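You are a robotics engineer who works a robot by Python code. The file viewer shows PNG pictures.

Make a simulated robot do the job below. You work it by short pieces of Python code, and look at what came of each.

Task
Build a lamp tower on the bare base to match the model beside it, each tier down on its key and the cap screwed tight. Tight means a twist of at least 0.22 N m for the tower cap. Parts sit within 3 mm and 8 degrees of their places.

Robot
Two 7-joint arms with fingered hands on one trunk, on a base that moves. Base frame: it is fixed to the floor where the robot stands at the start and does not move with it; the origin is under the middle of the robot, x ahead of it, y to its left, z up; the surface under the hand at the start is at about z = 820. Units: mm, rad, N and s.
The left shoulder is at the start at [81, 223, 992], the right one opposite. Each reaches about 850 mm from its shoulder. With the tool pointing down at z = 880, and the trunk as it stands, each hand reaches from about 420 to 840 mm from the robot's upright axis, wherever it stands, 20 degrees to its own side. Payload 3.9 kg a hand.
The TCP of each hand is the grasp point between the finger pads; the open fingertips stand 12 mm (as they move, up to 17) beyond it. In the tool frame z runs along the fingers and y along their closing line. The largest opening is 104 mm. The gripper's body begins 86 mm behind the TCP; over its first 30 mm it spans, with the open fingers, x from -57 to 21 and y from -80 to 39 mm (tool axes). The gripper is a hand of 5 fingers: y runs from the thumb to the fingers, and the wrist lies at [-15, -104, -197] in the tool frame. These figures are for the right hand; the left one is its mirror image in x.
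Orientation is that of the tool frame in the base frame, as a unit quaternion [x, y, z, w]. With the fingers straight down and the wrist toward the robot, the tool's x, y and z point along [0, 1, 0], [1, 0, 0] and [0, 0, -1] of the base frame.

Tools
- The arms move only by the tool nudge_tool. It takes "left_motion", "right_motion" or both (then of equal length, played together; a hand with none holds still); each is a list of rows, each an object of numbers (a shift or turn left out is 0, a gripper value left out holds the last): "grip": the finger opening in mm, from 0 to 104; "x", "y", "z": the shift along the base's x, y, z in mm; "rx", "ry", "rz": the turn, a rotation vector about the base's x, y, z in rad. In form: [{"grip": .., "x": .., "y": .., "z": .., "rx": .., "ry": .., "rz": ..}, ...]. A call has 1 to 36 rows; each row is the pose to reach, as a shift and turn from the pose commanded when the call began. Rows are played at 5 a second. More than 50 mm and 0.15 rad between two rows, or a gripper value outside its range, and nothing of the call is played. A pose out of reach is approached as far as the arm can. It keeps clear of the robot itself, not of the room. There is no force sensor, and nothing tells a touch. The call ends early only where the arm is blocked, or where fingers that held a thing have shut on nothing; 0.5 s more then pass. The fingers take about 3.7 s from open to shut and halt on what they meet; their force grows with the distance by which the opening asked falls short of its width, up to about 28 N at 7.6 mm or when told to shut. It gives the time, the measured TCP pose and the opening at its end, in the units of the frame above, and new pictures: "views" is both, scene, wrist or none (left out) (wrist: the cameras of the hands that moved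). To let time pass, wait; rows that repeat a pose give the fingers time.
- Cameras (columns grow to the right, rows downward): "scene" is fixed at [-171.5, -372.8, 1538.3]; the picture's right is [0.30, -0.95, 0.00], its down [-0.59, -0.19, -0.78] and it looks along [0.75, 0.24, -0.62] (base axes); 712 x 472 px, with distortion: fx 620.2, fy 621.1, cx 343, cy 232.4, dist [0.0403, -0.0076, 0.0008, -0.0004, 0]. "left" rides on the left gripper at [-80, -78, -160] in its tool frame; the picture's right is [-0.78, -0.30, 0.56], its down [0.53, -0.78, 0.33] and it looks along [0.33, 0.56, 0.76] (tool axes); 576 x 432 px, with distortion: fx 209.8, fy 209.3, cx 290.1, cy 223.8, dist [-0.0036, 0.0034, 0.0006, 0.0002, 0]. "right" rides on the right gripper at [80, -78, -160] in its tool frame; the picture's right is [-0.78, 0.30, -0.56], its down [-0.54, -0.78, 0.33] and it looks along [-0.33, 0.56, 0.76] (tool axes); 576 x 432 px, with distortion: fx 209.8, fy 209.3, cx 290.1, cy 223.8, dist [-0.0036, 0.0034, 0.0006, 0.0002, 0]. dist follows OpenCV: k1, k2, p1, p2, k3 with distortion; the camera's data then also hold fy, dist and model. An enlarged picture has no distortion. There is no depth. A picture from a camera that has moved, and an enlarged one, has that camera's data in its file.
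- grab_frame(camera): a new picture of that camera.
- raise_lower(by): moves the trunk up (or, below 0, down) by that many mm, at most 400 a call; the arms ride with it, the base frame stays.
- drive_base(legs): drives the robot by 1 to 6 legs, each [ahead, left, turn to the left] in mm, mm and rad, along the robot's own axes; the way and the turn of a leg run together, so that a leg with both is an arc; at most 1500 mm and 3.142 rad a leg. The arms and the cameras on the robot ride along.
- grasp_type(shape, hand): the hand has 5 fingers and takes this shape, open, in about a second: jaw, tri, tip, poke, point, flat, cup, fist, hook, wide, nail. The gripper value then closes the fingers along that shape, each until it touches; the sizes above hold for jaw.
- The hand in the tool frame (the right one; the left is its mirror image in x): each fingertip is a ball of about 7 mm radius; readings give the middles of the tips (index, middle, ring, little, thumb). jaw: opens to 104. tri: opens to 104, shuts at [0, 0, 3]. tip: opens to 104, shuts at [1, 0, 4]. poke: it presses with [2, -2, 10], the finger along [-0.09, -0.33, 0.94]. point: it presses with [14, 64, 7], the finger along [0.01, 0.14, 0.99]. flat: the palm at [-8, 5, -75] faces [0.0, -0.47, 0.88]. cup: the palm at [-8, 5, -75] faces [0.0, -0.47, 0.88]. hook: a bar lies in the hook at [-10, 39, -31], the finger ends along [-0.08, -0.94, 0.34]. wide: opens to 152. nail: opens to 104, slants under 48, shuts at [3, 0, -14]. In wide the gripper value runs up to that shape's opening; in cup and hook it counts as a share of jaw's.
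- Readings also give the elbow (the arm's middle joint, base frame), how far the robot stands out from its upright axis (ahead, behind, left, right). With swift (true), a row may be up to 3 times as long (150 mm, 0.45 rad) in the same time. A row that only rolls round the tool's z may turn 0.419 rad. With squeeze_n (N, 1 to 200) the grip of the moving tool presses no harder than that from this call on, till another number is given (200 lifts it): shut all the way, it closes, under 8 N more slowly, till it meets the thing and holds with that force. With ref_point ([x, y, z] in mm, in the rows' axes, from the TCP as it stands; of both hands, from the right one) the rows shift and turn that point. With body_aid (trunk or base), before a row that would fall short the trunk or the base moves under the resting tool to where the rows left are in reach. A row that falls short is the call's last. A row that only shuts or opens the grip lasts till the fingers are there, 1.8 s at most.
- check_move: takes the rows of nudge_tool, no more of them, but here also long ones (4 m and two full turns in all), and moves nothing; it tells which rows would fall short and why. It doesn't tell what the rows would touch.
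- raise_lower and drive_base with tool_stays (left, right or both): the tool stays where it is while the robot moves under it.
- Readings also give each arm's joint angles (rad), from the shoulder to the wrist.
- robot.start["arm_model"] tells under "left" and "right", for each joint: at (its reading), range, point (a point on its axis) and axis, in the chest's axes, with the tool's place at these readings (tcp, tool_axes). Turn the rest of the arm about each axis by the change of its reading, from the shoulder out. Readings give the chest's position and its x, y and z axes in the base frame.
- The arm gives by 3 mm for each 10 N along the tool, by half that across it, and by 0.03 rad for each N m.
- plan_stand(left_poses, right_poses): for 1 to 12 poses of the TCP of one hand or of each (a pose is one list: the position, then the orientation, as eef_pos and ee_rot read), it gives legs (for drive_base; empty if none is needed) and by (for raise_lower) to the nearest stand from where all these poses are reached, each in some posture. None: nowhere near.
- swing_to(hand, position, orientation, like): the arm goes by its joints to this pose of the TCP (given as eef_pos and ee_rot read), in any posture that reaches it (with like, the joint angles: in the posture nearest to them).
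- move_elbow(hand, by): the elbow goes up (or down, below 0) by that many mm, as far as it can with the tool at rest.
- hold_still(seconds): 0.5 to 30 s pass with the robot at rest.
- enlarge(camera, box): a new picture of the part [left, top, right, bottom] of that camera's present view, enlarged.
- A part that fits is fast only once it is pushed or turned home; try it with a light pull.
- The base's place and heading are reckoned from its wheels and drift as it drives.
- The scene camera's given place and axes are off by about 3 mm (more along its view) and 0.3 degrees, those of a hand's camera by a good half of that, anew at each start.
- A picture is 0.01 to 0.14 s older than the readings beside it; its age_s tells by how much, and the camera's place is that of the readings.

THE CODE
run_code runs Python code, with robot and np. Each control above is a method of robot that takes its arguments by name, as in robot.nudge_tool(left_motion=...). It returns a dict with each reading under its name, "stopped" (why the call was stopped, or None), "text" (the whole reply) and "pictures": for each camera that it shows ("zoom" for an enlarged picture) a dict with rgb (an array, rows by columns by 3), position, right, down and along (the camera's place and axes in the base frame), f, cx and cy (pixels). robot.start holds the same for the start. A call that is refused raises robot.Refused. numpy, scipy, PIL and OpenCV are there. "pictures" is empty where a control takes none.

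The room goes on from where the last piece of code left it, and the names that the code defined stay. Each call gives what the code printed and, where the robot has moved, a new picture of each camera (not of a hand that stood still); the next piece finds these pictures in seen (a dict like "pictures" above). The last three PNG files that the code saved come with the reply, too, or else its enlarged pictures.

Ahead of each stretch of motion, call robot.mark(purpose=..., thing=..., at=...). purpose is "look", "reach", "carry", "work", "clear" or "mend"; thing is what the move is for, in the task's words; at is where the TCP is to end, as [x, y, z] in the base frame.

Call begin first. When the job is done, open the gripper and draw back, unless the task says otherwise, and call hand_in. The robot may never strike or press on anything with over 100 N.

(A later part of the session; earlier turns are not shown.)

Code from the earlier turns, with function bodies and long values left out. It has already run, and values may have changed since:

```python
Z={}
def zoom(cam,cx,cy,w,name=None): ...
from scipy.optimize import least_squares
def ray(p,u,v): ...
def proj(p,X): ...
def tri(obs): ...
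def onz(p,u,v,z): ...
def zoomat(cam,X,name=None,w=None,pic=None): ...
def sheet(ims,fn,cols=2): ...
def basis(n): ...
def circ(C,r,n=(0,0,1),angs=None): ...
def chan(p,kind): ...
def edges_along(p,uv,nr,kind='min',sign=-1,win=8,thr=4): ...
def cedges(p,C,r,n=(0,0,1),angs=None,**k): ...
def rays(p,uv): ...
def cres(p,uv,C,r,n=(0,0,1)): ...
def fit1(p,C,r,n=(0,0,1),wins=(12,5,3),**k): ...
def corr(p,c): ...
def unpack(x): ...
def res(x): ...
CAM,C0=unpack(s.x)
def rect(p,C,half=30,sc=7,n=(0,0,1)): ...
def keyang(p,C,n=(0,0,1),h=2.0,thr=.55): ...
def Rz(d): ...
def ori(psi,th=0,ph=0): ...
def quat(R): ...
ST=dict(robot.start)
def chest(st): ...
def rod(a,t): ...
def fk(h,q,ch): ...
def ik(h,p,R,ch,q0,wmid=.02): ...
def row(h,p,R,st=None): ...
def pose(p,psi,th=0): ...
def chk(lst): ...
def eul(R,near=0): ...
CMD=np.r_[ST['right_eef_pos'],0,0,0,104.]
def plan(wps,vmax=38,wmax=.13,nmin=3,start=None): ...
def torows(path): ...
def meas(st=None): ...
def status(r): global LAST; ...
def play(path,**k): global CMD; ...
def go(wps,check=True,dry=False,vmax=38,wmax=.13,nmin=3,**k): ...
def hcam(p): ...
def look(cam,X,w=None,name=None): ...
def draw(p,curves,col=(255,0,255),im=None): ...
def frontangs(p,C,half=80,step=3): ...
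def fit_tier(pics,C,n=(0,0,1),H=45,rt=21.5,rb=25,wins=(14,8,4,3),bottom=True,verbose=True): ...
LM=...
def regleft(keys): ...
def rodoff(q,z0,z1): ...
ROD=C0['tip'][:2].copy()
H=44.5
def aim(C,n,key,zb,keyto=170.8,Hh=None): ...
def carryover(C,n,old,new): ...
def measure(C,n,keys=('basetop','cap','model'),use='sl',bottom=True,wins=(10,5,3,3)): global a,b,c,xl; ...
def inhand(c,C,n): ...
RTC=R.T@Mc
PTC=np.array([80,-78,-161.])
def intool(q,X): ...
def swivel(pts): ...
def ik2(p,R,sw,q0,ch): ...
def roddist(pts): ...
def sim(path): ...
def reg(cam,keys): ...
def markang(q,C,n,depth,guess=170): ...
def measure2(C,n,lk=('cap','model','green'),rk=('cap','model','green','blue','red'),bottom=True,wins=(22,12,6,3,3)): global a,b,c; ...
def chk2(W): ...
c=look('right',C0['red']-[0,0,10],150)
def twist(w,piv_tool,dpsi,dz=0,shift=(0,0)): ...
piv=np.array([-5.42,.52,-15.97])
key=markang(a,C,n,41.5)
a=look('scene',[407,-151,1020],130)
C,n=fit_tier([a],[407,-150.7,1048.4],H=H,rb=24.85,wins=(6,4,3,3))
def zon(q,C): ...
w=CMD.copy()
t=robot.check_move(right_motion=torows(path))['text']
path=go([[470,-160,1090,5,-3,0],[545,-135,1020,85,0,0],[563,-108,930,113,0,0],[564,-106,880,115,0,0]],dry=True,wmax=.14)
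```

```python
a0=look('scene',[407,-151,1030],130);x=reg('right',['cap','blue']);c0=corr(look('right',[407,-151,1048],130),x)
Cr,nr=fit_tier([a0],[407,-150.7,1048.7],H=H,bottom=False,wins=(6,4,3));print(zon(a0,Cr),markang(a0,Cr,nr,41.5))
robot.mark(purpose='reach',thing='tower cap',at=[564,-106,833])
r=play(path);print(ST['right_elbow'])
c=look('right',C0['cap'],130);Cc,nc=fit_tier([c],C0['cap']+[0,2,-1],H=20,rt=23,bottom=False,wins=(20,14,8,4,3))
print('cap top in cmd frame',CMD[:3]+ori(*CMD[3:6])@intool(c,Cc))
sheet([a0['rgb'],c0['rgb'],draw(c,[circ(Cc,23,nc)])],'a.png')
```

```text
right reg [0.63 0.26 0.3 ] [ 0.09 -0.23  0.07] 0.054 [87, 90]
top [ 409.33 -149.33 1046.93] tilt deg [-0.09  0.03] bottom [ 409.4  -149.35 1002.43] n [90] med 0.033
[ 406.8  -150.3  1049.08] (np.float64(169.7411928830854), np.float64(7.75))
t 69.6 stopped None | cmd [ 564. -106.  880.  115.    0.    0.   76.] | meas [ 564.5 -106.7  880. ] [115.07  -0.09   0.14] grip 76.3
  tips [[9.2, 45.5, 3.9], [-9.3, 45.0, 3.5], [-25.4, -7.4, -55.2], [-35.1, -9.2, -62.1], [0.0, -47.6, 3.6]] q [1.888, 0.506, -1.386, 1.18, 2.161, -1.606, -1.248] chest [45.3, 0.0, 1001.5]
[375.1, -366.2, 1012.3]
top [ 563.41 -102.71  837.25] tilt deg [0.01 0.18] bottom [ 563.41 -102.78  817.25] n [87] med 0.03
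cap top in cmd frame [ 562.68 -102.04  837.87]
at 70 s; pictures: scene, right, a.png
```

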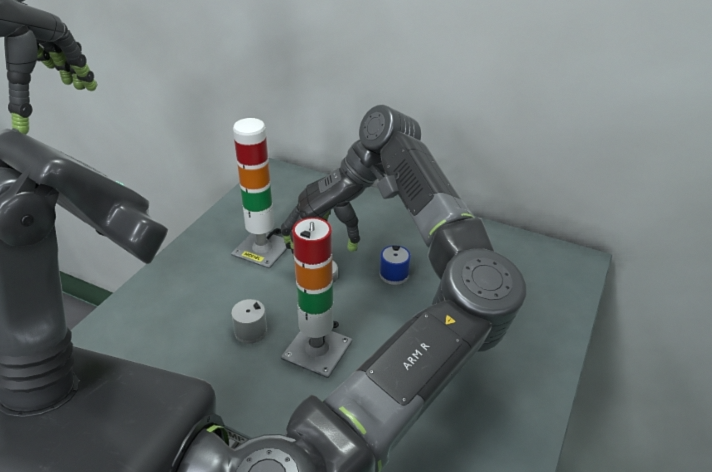

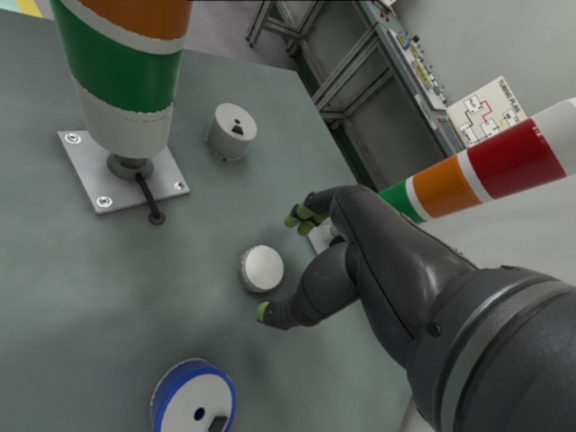

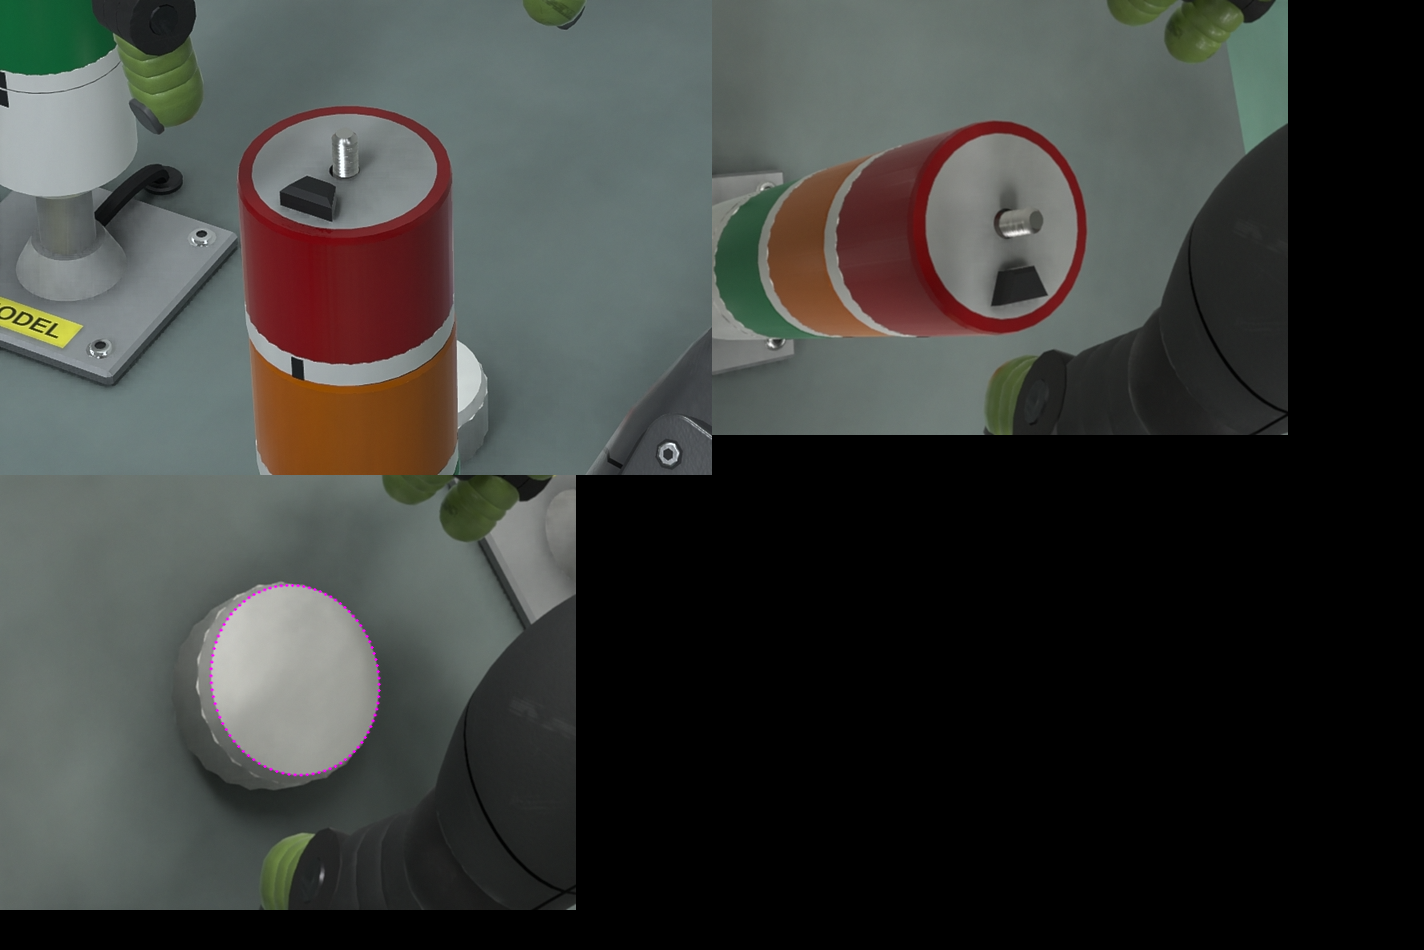

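```python
X=np.array([562.68,-102.04,837.87]);d=ori(115,0)@[-.3,-.8,3.5]
T=np.r_[X[:2]-d[:2],832.8,115,0,0,68];print(T)
robot.mark(purpose='reach',thing='tower cap',at=list(map(float,T[:3])))
path=plan([T+[.3,-.8,24,0,0,0,4],T],vmax=18)
t=robot.check_move(right_motion=torows(path))['text'];assert 'every row' in t
path=np.vstack([path,np.r_[path[-1][:6],0]])
r=play(path,squeeze_n=14)
c=look('right',C0['cap']-[0,0,5],130);Cc,nc=fit_tier([c],Cc,H=20,rt=23,bottom=False,wins=(14,8,4,3));print(intool(c,Cc))
b=look('left',C0['cap'],96)
sheet([draw(c,[circ(Cc,23,nc)]),b['rgb']],'a.png')
W=[[560,-106,890,115,0,0],[520,-132,1040,120,0,0],[465,-144,1088,123,0,0],[406,-147,1087,125,0,0]]
path=go(W,dry=True);sim(path)
```

```text
[ 562.07 -101.44  832.8   115.      0.      0.     68.  ]
t 72.9 stopped None | cmd [ 562.07 -101.44  832.8   115.      0.      0.      0.  ] | meas [ 560.8 -100.5  833.5] [114.96  -0.09   0.14] grip 40.4
  tips [[9.0, 26.7, 4.2], [-8.7, 26.8, 4.6], [-25.2, -7.2, -61.4], [-35.9, -6.8, -67.1], [0.9, -31.6, 2.5]] q [1.799, 0.52, -1.389, 1.236, 2.108, -1.531, -1.262] chest [45.2, 0.2, 1001.5]
top [561.68 -99.94 838.21] tilt deg [ 0.02 -0.23] bottom [561.68 -99.86 818.21] n [67] med 0.036
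[-1.42  1.05 -4.66]
12 rows
every row is in reach
right fingertips at the last pose, as now bent (base frame): [[382.0, -130.0, 1084.0], [397.0, -119.0, 1084.0], [429.0, -138.0, 1149.0], [438.0, -132.0, 1155.0], [422.0, -172.0, 1085.0]]
[167, 167, 167, 170, 176, 185, 196, 208, 220, 224, 225, 225]
at 73 s; pictures: scene, right, a.png
```

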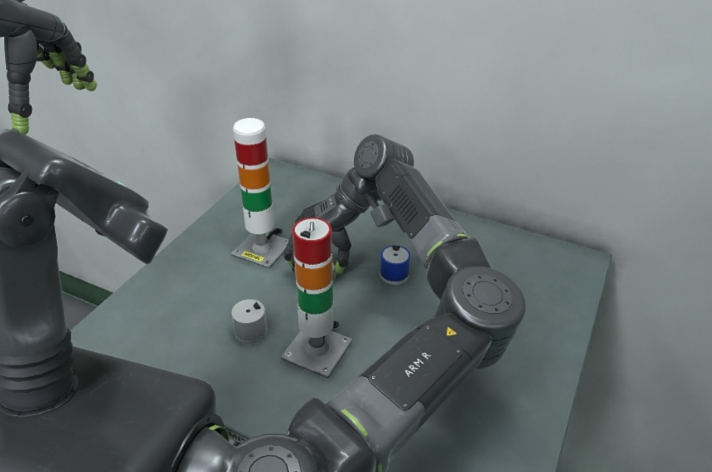

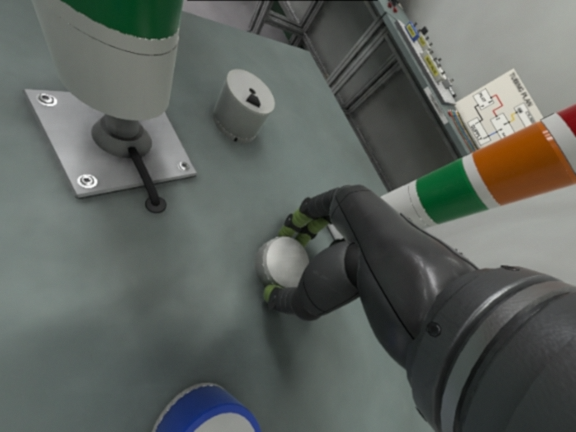

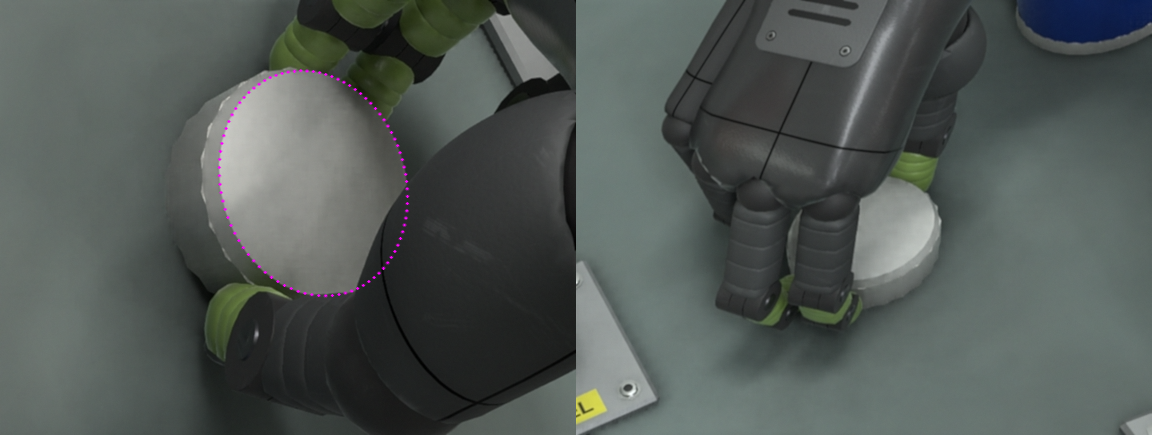

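```python
a0=look('scene',[407,-151,1040],130);xl=reg('left',['model','blue']);b0=corr(look('left',[407,-151,1048]),xl)
Cr=zon(a0,fit_tier([a0],[407,-150.7,1048.7],H=H,bottom=False,wins=(6,4,3))[0]);print(Cr);LM['redtop']=(np.array([407.2,-150.15,1048.75]),21.5)
robot.mark(purpose='carry',thing='tower cap',at=[406,-147,1066])
r=play(path)
C=np.array([407,-151,1093.]);n=np.array([0,0,1.])
a=look('scene',C-[0,0,20],130);b=look('left',C-[0,0,25],110);c=look('right',C-[0,0,20],150)
sheet([a['rgb'],b['rgb'],c['rgb']],'a.png')
```

```text
left reg [-0.21 -0.25  1.56] [ 0.1  -0.06  0.04] 0.035 [85, 89]
top [ 409.01 -149.47 1047.19] tilt deg [-0.08 -0.03] bottom [ 409.07 -149.45 1002.69] n [90] med 0.031
[ 406.81 -150.32 1049.05]
t 75.8 stopped None | cmd [ 406. -147. 1087.  125.    0.    0.    0.] | meas [ 406.  -146.8 1088.9] [124.91   0.29   0.15] grip 39.6
  tips [[9.0, 26.7, 4.2], [-8.6, 26.8, 4.0], [-24.8, -5.6, -64.9], [-36.8, -6.4, -69.8], [0.8, -30.5, 3.1]] q [2.217, 0.665, -1.189, 1.48, 2.513, -1.874, -0.906] chest [43.3, 0.1, 1002.3]
at 76 s; pictures: scene, right, a.png
```

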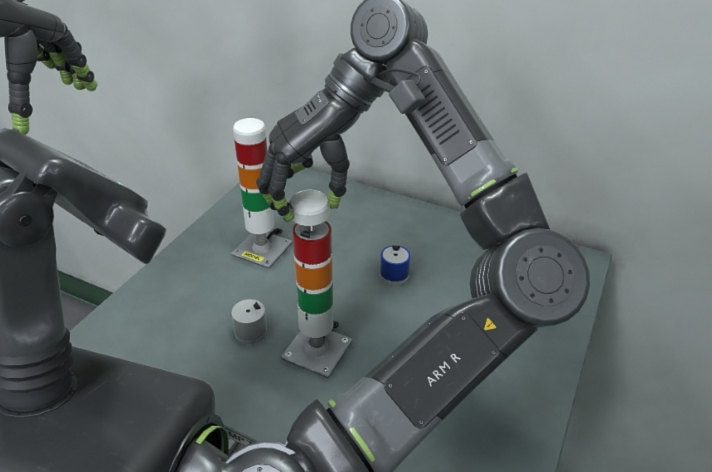

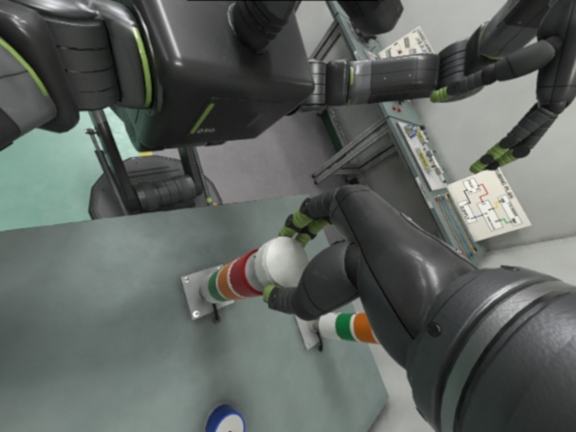

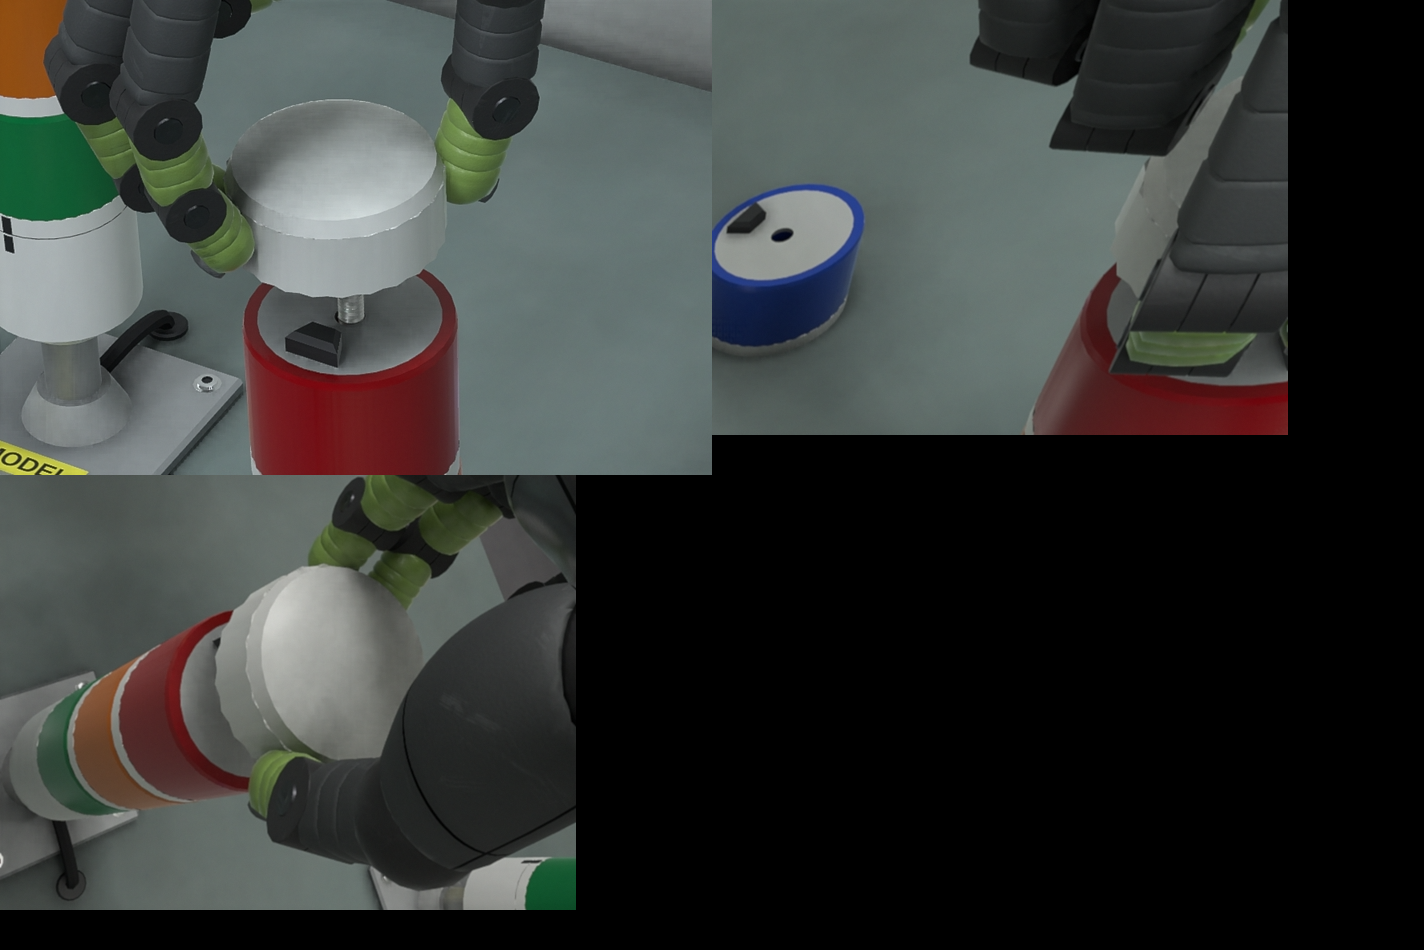

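```python
def fit_cap(pics,C,n,wins=(12,8,4,3,3)):
    C=np.array(C,float);n=np.array(n,float)
    for w in wins:
        obs=[(q,cedges(q,C,23,n,win=w,thr=2.5)) for q in pics]
        def un(x): m=np.r_[x[3:5],1];return x[:3],m/np.linalg.norm(m)
        s=least_squares(lambda x:np.concatenate([cres(q,uv,un(x)[0],23,un(x)[1]) for q,uv in obs]),np.r_[C,n[:2]/n[2]],loss='cauchy',f_scale=.5 if w>6 else .12,x_scale=[1,1,1,.02,.02]);C,n=un(s.x)
    print('cap top',C,'tilt',np.degrees(n[:2]),'off',C[:2]-ROD,[len(o[1]) for o in obs],np.median(np.abs(s.fun)).round(3));return C,n
def fromtool(q,t):
    M=np.stack([q[k] for k in ['right','down','along']]);return q['position']+M.T@(RTC.T@(np.array(t)-PTC))
x=reg('right',['redtop','blue']);c=corr(look('right',C-[0,0,12],130),x)
Cc,nc=fit_cap([c],fromtool(c,[-1.42,1.05,-4.66]),n);print(intool(c,Cc))
Cs,ns=fit_cap([a],Cc,nc,wins=(6,4,3))
C,n=fit_cap([a,c],Cc,nc,wins=(5,3,3))
sheet([draw(q,[circ(C,23,n,np.arange(0,360,10.)),circ(LM['redtop'][0],21.5,angs=np.arange(0,360,10.)),circ(C0['basetop'],25,angs=np.arange(0,360,10.))]) for q in (a,c)],'a.png')
```

```text
right reg [ 2.04 -3.88  1.27] [0.12 0.15 0.22] 0.033 [41, 42]
cap top [ 407.12 -147.83 1093.14] tilt [ 0.06 -0.06] off [0.16 2.87] [55] 0.033
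[-1.08  0.68 -4.84]
cap top [ 408.19 -147.48 1092.44] tilt [-0.37 -0.11] off [1.24 3.22] [83] 0.037
cap top [ 407.13 -147.88 1093.26] tilt [-0.28 -0.07] off [0.17 2.83] [83, 56] 0.04
at 76 s; pictures: a.png
```

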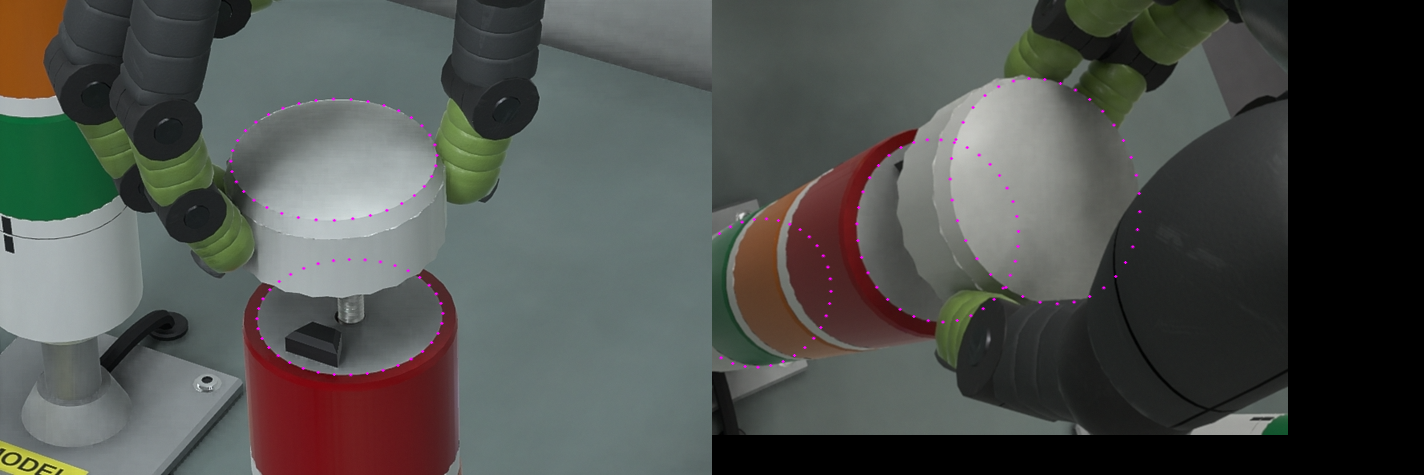

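```python
capt=np.array([-1.08,.68,-4.84])
def mcap(C,n,rk=('redtop','blue')):
    global a,c,capt
    a=look('scene',C-[0,0,15],120)
    x=reg('right',list(rk)) if rk else np.zeros(6)
    c=corr(look('right',C-[0,0,10],120),x)
    Cc,nc=fit_cap([c],fromtool(c,capt),n);print('in tool',intool(c,Cc))
    if rk: C,n=fit_cap([a,c],Cc,nc,wins=(6,3,3))
    else:
        C,n=fit_cap([a],C,n);C=zon(a,C);print('on axis',C)
    sheet([a['rgb'],c['rgb']]+[draw(q,[circ(CC,23,n,np.arange(0,360,10.))]) for q,CC in ((a,C),(c,Cc))],'a.png')
    return C,n
T=CMD[:6]+[-.2,-2.9,-11.7,0,0,0]
old=CMD.copy();r=go([T],vmax=8);C,n=carryover(C,n,old,CMD)
C,n=mcap(C,n)
```

```text
4 rows
t 77.6 stopped None | cmd [ 405.8 -149.9 1075.3  125.     0.     0.     0. ] | meas [ 405.  -148.2 1078.1] [125.02   0.36   0.01] grip 39.6
  tips [[9.0, 26.7, 4.2], [-8.6, 26.8, 4.0], [-24.8, -5.6, -64.9], [-36.8, -6.4, -69.8], [0.8, -30.5, 3.1]] q [2.192, 0.689, -1.185, 1.517, 2.503, -1.862, -0.913] chest [43.2, 0.0, 1002.4]
right reg [ 0.63 -1.62 -1.88] [ 0.06 -0.33 -0.06] 0.035 [13, 40]
cap top [ 405.63 -150.7  1078.17] tilt [ 0.27 -0.45] off [-1.33  0.01] [61] 0.045
in tool [-1.46  1.2  -3.75]
cap top [ 405.68 -150.09 1077.31] tilt [-0.06 -1.06] off [-1.28  0.61] [29, 59] 0.086
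at 78 s; pictures: scene, right, a.png
```

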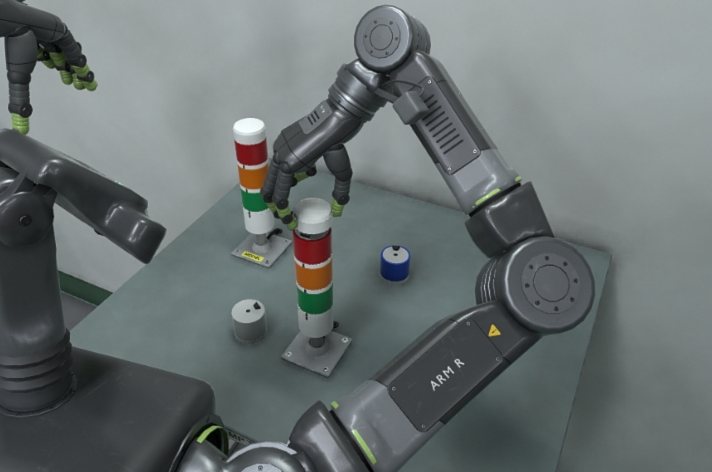

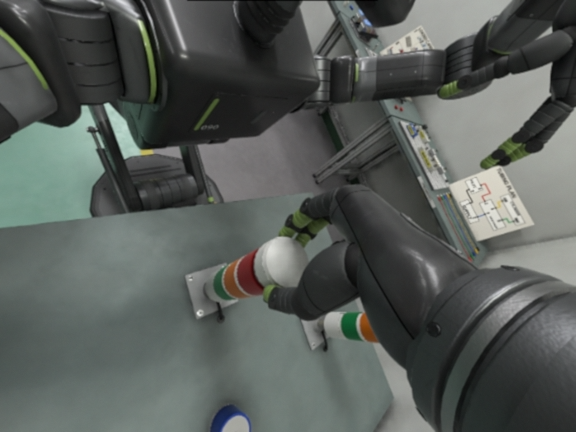

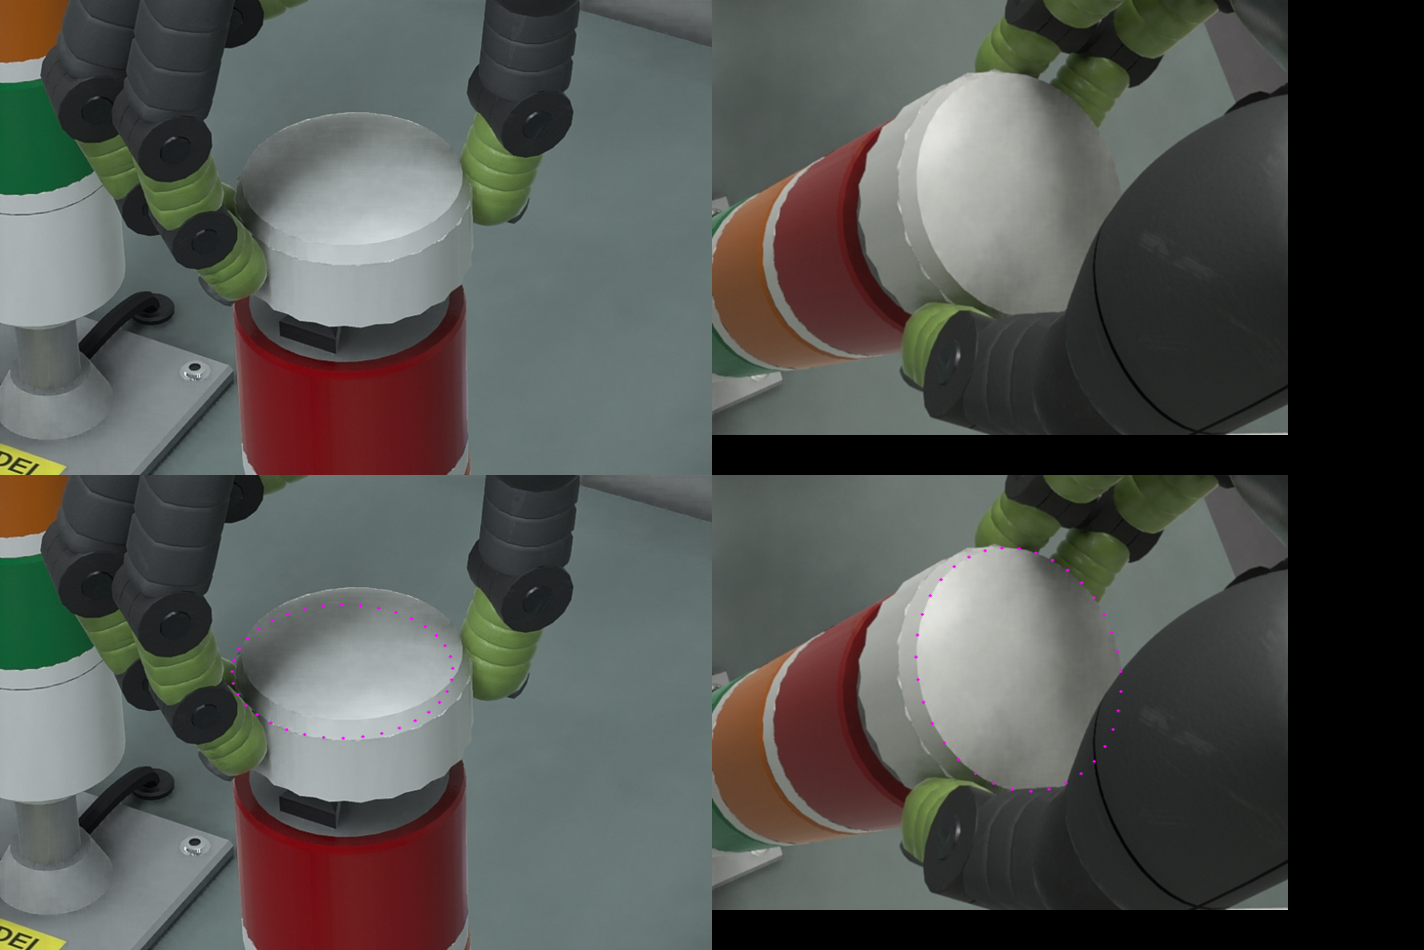

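```python
Cs,ns=fit_cap([a],[406.9,-150.8,1081.5],[0,0,1.],wins=(7,4,3));print(zon(a,Cs))
def sil(q,ctr,z0,z1,r=25,win=20):
    ctr=np.array(ctr[:2],float)
    for it in range(2):
        d=ctr-q['position'][:2];D=np.linalg.norm(d);u=d/D;l=np.array([-u[1],u[0]]);zs=np.arange(z0,z1,1.);ang=[]
        for sg in (1,-1):
            e=ctr+r*(sg*l*np.sqrt(1-(r/D)**2)-u*r/D)
            A=np.c_[np.tile(e,(len(zs),1)),zs];uv=proj(q,A);t=proj(q,A+[0,0,1])-uv;nr=np.c_[t[:,1],-t[:,0]];nr/=np.linalg.norm(nr,axis=1)[:,None]
            nr*=np.sign(((proj(q,A+np.r_[sg*l,0])-uv)*nr).sum(1))[:,None]
            ee=edges_along(q,uv,nr,kind='sat',sign=-1,win=win if it==0 else 6,thr=5);dd=rays(q,ee)[:,:2]
            ang.append(np.median(np.arctan2(dd@l,dd@u)) if len(ee) else np.nan)
        mid=np.mean(ang);ctr=ctr+l*D*np.tan(mid)
    return ctr,l,D*np.sin((ang[0]-ang[1])/2)
c=look('right',[407,-151,1060],130);Cc,nc=fit_cap([c],fromtool(c,capt),[0,0,1.],wins=(5,3,3));print(intool(c,Cc))
for z0,z1 in ((1012,1030),(968,1000),(925,955)):
    ctr,l,rr=sil(c,Cc,z0,z1);print('cap offset along',l,(Cc[:2]-ctr)@l,'radius',rr)
```

```text
cap top [ 408.24 -151.48 1080.47] tilt [-0.42 -0.05] off [ 1.28 -0.78] [80] 0.031
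[ 407.38 -151.81 1081.15]
cap top [ 404.01 -149.96 1081.03] tilt [-0.2  -0.03] off [-2.95  0.74] [54] 0.045
[-1.05  0.61 -4.97]
cap offset along [-0.98  0.19] 0.45587806391802643 radius 24.461391426956244
cap offset along [-0.98  0.19] 0.5809567998749688 radius 24.66192672370605
cap offset along [-0.98  0.19] 0.23901207266196825 radius 24.61287183595315
at 78 s; pictures: 569_zoom.png
```

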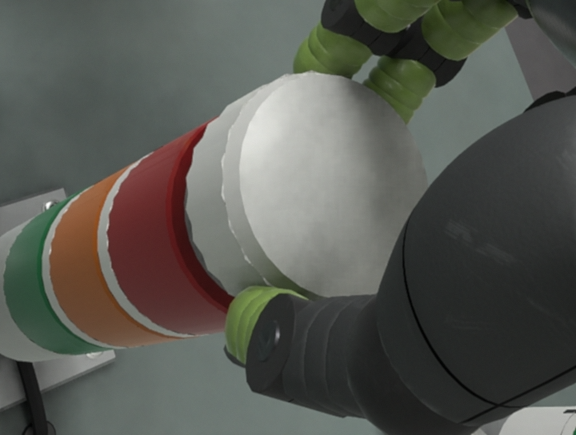

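```python
def mcap(zexp,show=True):
    global a,c,Cc,nc
    a=look('scene',[407,-151,1055],118)
    Cs,ns=fit_cap([a],[*ROD,zexp],[0,0,1.],wins=(8,5,3));Ca=zon(a,Cs)
    c=look('right',[407,-151,1055],130);Cc,nc=fit_cap([c],fromtool(c,capt),[0,0,1.],wins=(8,5,3,3))
    ctr,l,rr=sil(c,Cc,1012,1028)
    d=C0['tip'][:2]-a['position'][:2];ls=np.array([-d[1],d[0]])/np.linalg.norm(d)
    print('z on axis %.2f | scene lateral'%Ca[2],ls,((Ca[:2]-ROD)@ls).round(2),'| hand lateral',l,((Cc[:2]-ctr)@l).round(2),'| in tool',intool(c,Cc))
    if show: sheet([a['rgb'],c['rgb']]+[draw(q,[circ(CC,23,nn,np.arange(0,360,10.))]) for q,CC,nn in ((a,Cs,ns),(c,Cc,nc))],'a.png')
    return Ca
T=CMD[:6]+[.6,1.2,0,0,0,0]
path=np.array([np.r_[T-[0,0,d,0,0,0],0] for d in (.5,3,6,8.7,10.9)])
r=play(path);Ca=mcap(1071)
```

```text
t 79.0 stopped None | cmd [ 406.4 -148.7 1064.4  125.     0.     0.     0. ] | meas [ 404.7 -147.9 1067.2] [125.02   0.25   0.04] grip 39.4
  tips [[8.8, 26.1, 4.1], [-8.6, 26.8, 4.0], [-24.8, -5.6, -64.9], [-36.8, -6.4, -69.8], [0.8, -30.5, 3.1]] q [2.19, 0.703, -1.213, 1.543, 2.505, -1.834, -0.93] chest [43.2, 0.2, 1002.0]
cap top [ 408.91 -149.79 1070.9 ] tilt [-0.17 -0.07] off [1.96 0.91] [78] 0.034
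cap top [ 405.71 -146.53 1069.4 ] tilt [ 1.05 -0.17] off [-1.25  4.17] [52] 0.041
z on axis 1072.53 | scene lateral [-0.36  0.93] 0.15 | hand lateral [-0.98  0.19] 0.73 | in tool [-1.54  0.8  -4.15]
at 79 s; pictures: scene, right, a.png
```

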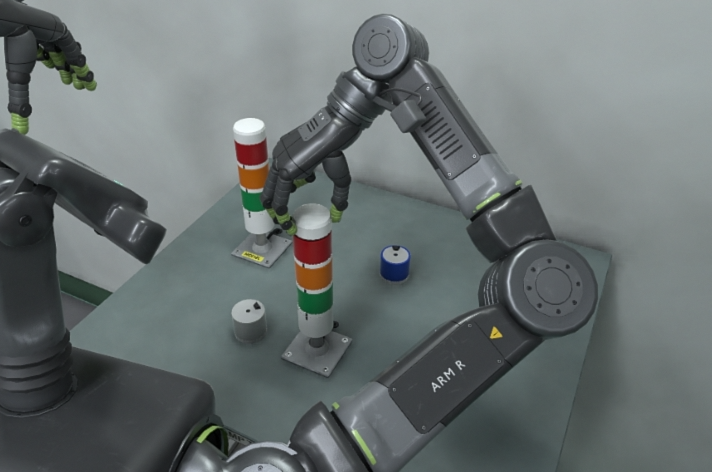

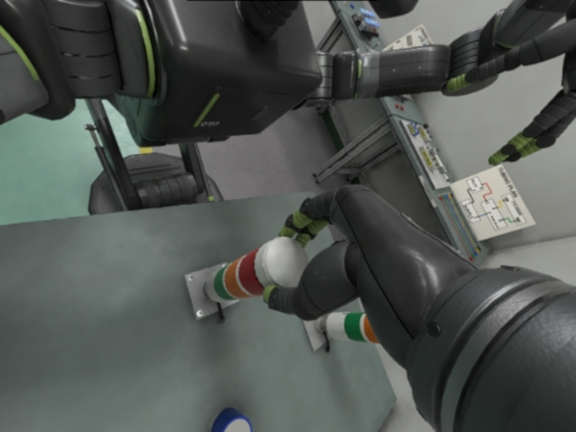

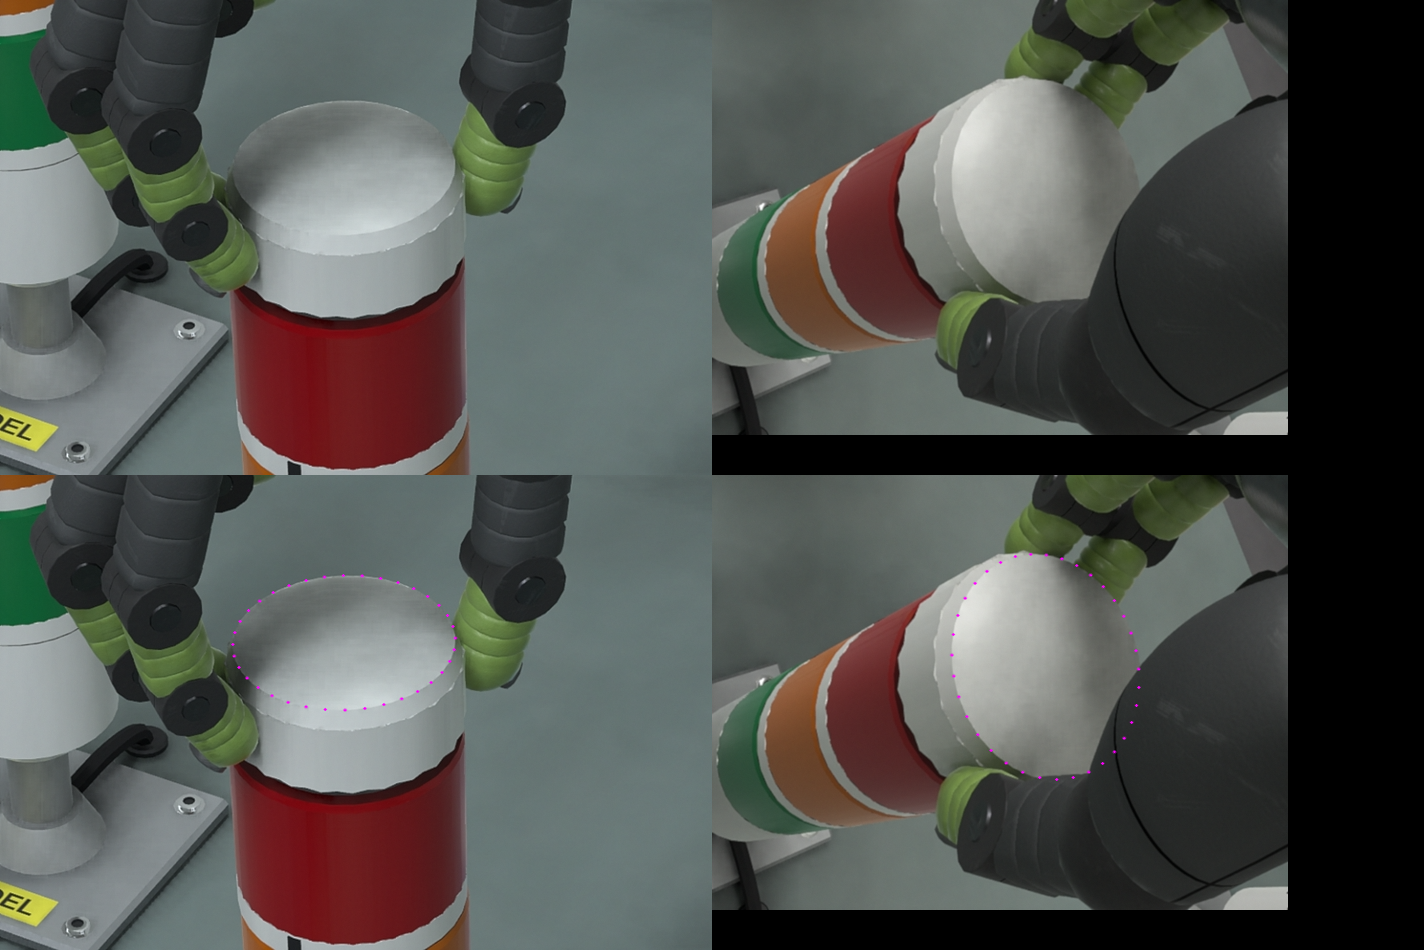

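```python
def axis_cmd(psi): return np.array([407.4,-147.4-(125-psi)*.026])
def capw(psi,z,g=0,t=None):
    t=capt if t is None else t
    return np.r_[axis_cmd(psi)-(ori(psi)@t)[:2],z,psi,0,0,g]
robot.mark(purpose='work',thing='tower cap',at=[407,-151,1061])
r=go([capw(117,1063.2),capw(35,1062.3)],wmax=.14)
Ca=mcap(1071.8)
```

```text
14 rows
t 82.1 stopped None | cmd [ 406.22 -149.25 1062.3    35.      0.      0.      0.  ] | meas [ 405.9 -147.9 1066.6] [35.23  0.16 -0.56] grip 40.1
  tips [[8.4, 27.4, 3.7], [-8.6, 26.8, 4.0], [-24.8, -5.6, -64.9], [-36.8, -6.4, -69.8], [0.8, -30.5, 3.1]] q [2.562, 0.949, -1.445, 2.03, 1.946, -1.442, 0.602] chest [45.0, 0.6, 1000.2]
cap top [ 397.12 -154.88 1079.49] tilt [ 0.15 -2.28] off [-9.84 -4.18] [42] 0.063
cap top [ 407.32 -149.44 1070.66] tilt [0.05 0.07] off [0.36 1.26] [65] 0.032
z on axis 1071.41 | scene lateral [-0.36  0.93] -0.39 | hand lateral [0.17 0.98] 0.06 | in tool [-1.21  0.72 -5.84]
at 82 s; pictures: scene, right, a.png
```

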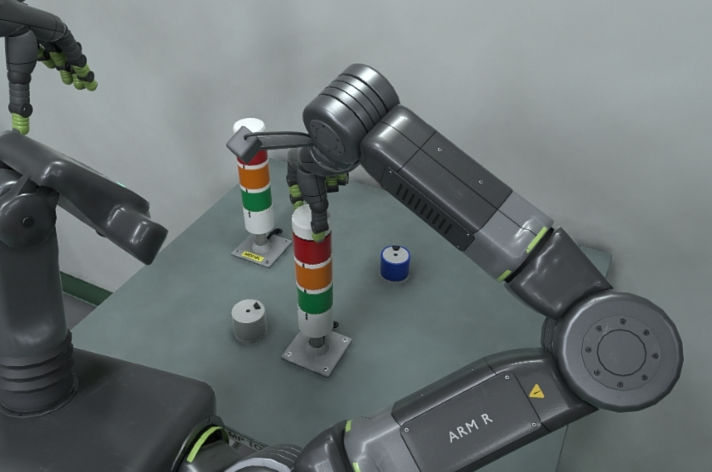

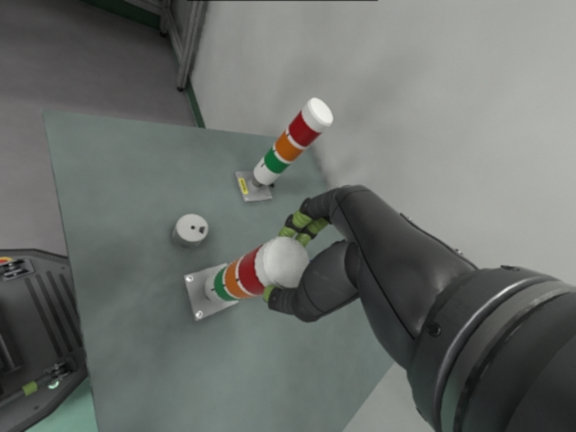

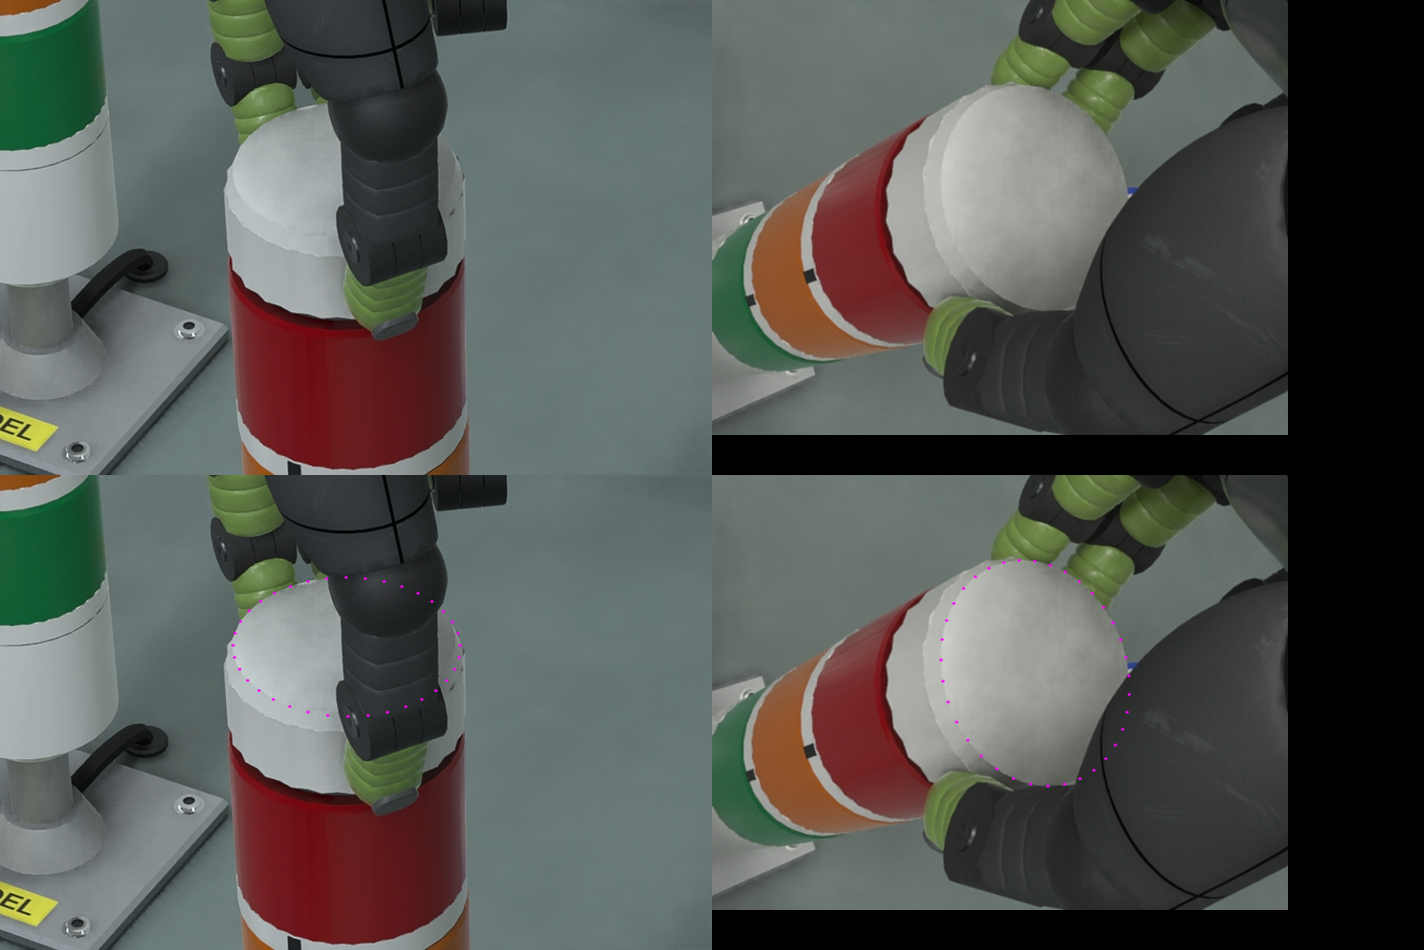

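```python
HIST=[dict(psi=CMD[3],a=a,c=c,Cc=Cc,nc=nc,st=dict(ST))]
capt=np.array([-1.15,.7,-5.6])
r=go([capw(-60,1062.2)],wmax=.14)
Ca=mcap(1071.8);HIST.append(dict(psi=CMD[3],a=a,c=c,Cc=Cc,nc=nc,st=dict(ST)))
```

```text
14 rows
t 85.1 stopped None | cmd [ 408.05 -151.03 1062.2   -60.      0.      0.      0.  ] | meas [ 406.5 -150.6 1065.9] [-59.73  -0.09  -0.33] grip 40.8
  tips [[8.4, 27.4, 3.7], [-8.6, 26.8, 4.0], [-24.8, -5.6, -64.9], [-36.8, -6.4, -69.8], [-0.5, -31.4, 3.1]] q [2.82, 0.475, -1.796, 1.876, 1.981, -2.025, 2.222] chest [43.0, 0.9, 1002.0]
cap top [ 407.99 -150.2  1071.16] tilt [-0.14  0.19] off [1.03 0.51] [34] 0.04
cap top [ 406.37 -151.44 1070.7 ] tilt [-0.16 -0.29] off [-0.58 -0.73] [63] 0.045
z on axis 1072.03 | scene lateral [-0.36  0.93] 0.1 | hand lateral [ 0.96 -0.27] -0.24 | in tool [-1.07  0.39 -6.29]
at 85 s; pictures: scene, right, a.png
```

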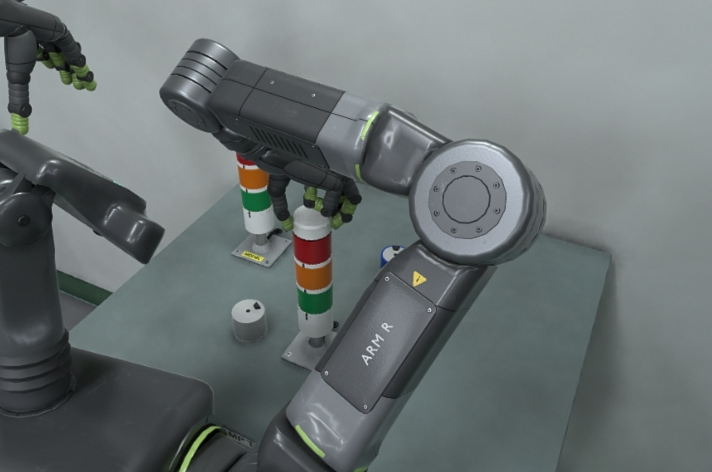

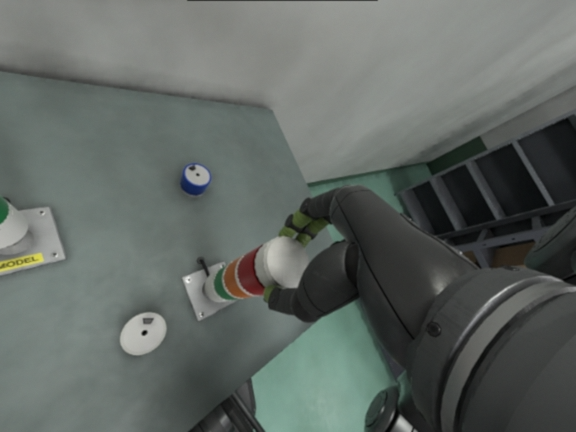

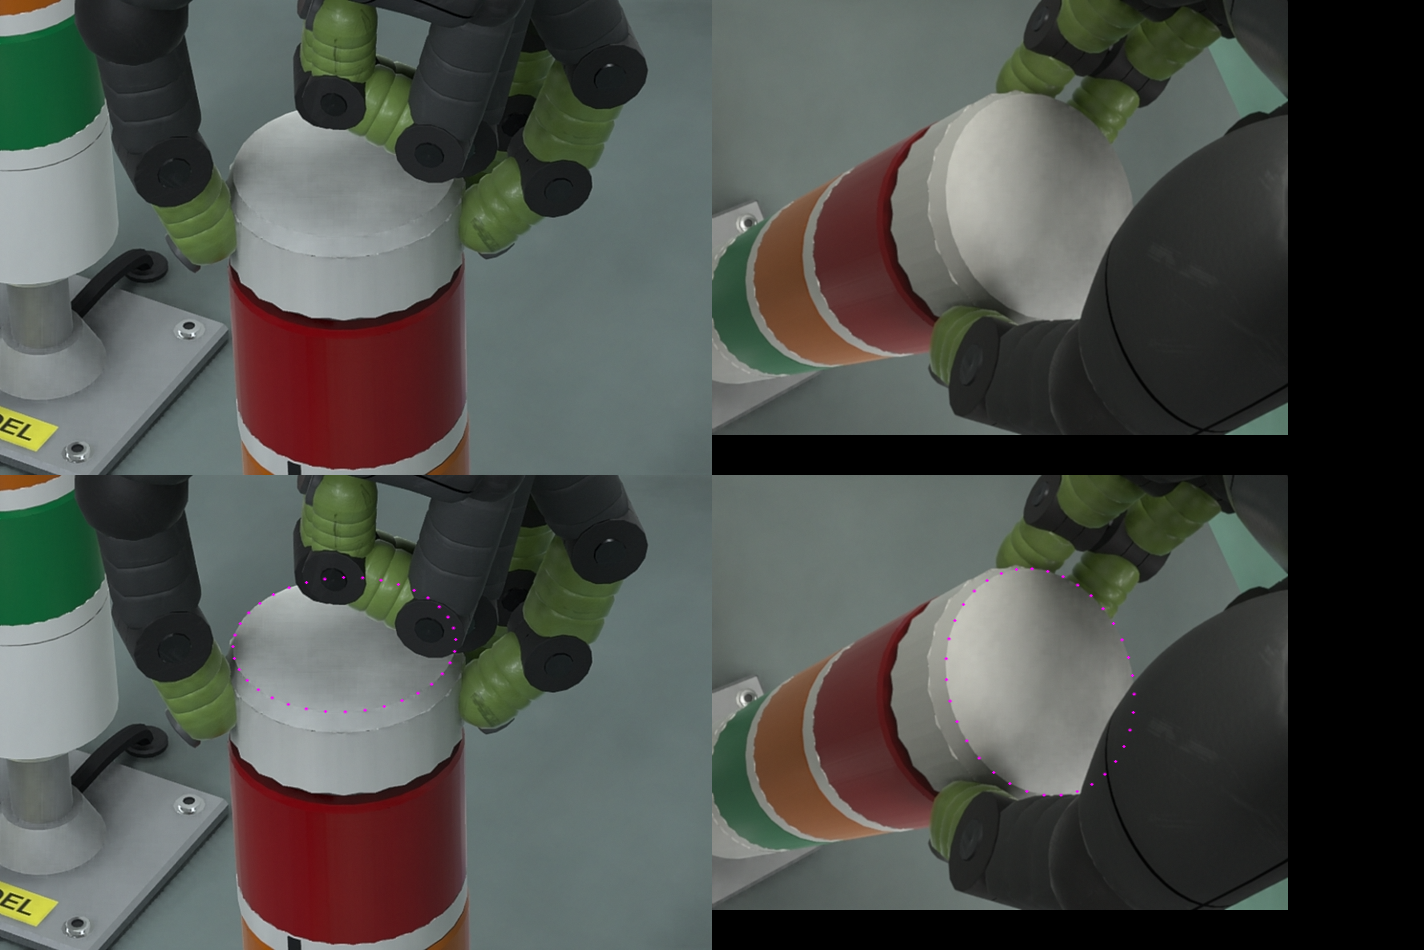

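```python
import glob,os
print(sorted(glob.glob('*zoom.png'))[-10:])
def rim(q,ctr,z,A,r=24.8,win=8,kind='min'):
    uv=cedges(q,np.r_[ctr[:2],z],r,angs=A,win=win,thr=6,kind=kind)
    d=rays(q,uv);o=q['position'];oc=o[:2]-ctr[:2]
    aa=(d[:,:2]**2).sum(1);bb=d[:,:2]@oc;cc=oc@oc-r*r;t=(-bb-np.sqrt(np.clip(bb*bb-aa*cc,0,None)))/aa
    X=o+d*t[:,None];an=np.degrees(np.arctan2(X[:,1]-ctr[1],X[:,0]-ctr[0]));an=(an-A[0]+30)%360+A[0]-30
    return an,X[:,2]
def scal(q,ctr,z,A,N=None):
    an,zz=rim(q,ctr,z,A);t=np.radians(an);best=None
    for k in ([N] if N else range(12,40)):
        tc=t-t.mean();M=np.c_[np.ones_like(t),tc,tc**2,np.cos(k*t),np.sin(k*t)]
        s=least_squares(lambda x:M@x-zz,[np.median(zz),0,0,0,0],loss='cauchy',f_scale=.15)
        if best is None or s.cost<best[0]: best=(s.cost,k,s.x)
    _,k,x=best;return dict(N=k,z=round(x[0],2),amp=round(np.hypot(*x[3:]),2),phase=round(np.degrees(np.arctan2(-x[4],-x[3]))/k%(360/k),2),n=len(t))
A=np.arange(150,200,.5)
for h in HIST: print(h['psi'],scal(h['a'],ROD,1052,A))
print(scal(HIST[1]['a'],ROD,1052,np.arange(145,258,.5)))
qm=corr(Z['s_mtop'],CAM['s']);Mt=LM['model'][0]
Ms,_=fit_cap([qm],Mt,[0,0,1.]);o=qm['position'];d=Ms-o;Ms=o+d*((Mt[:2]-o[:2])@d[:2])/(d[:2]@d[:2]);print('model top',Ms)
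print('model cap bottom',scal(qm,Ms,1048.4,np.arange(155,260,.5)))
print('model red bottom',np.median(rim(qm,Ms,1003.8,np.arange(180,235,.5))[1]),'mine',np.median(rim(HIST[1]['a'],ROD,1004.5,np.arange(150,250,.5),win=4)[1]))
```

```text
[]
35.00000000000001 {'N': 24, 'z': np.float64(1052.17), 'amp': np.float64(0.27), 'phase': np.float64(7.26), 'n': 100}
-60.00000000000001 {'N': 24, 'z': np.float64(1051.95), 'amp': np.float64(0.25), 'phase': np.float64(2.54), 'n': 100}
{'N': 24, 'z': np.float64(1051.98), 'amp': np.float64(0.26), 'phase': np.float64(2.4), 'n': 226}
cap top [ 599.89   20.59 1067.29] tilt [ 0.   -0.01] off [192.93 171.29] [90] 0.04
model top [ 598.15   19.7  1068.35]
model cap bottom {'N': 24, 'z': np.float64(1048.37), 'amp': np.float64(0.21), 'phase': np.float64(5.37), 'n': 210}
model red bottom 1003.6418185759899 mine 1004.6733719646037
at 85 s; pictures: none, as the robot has not moved
```

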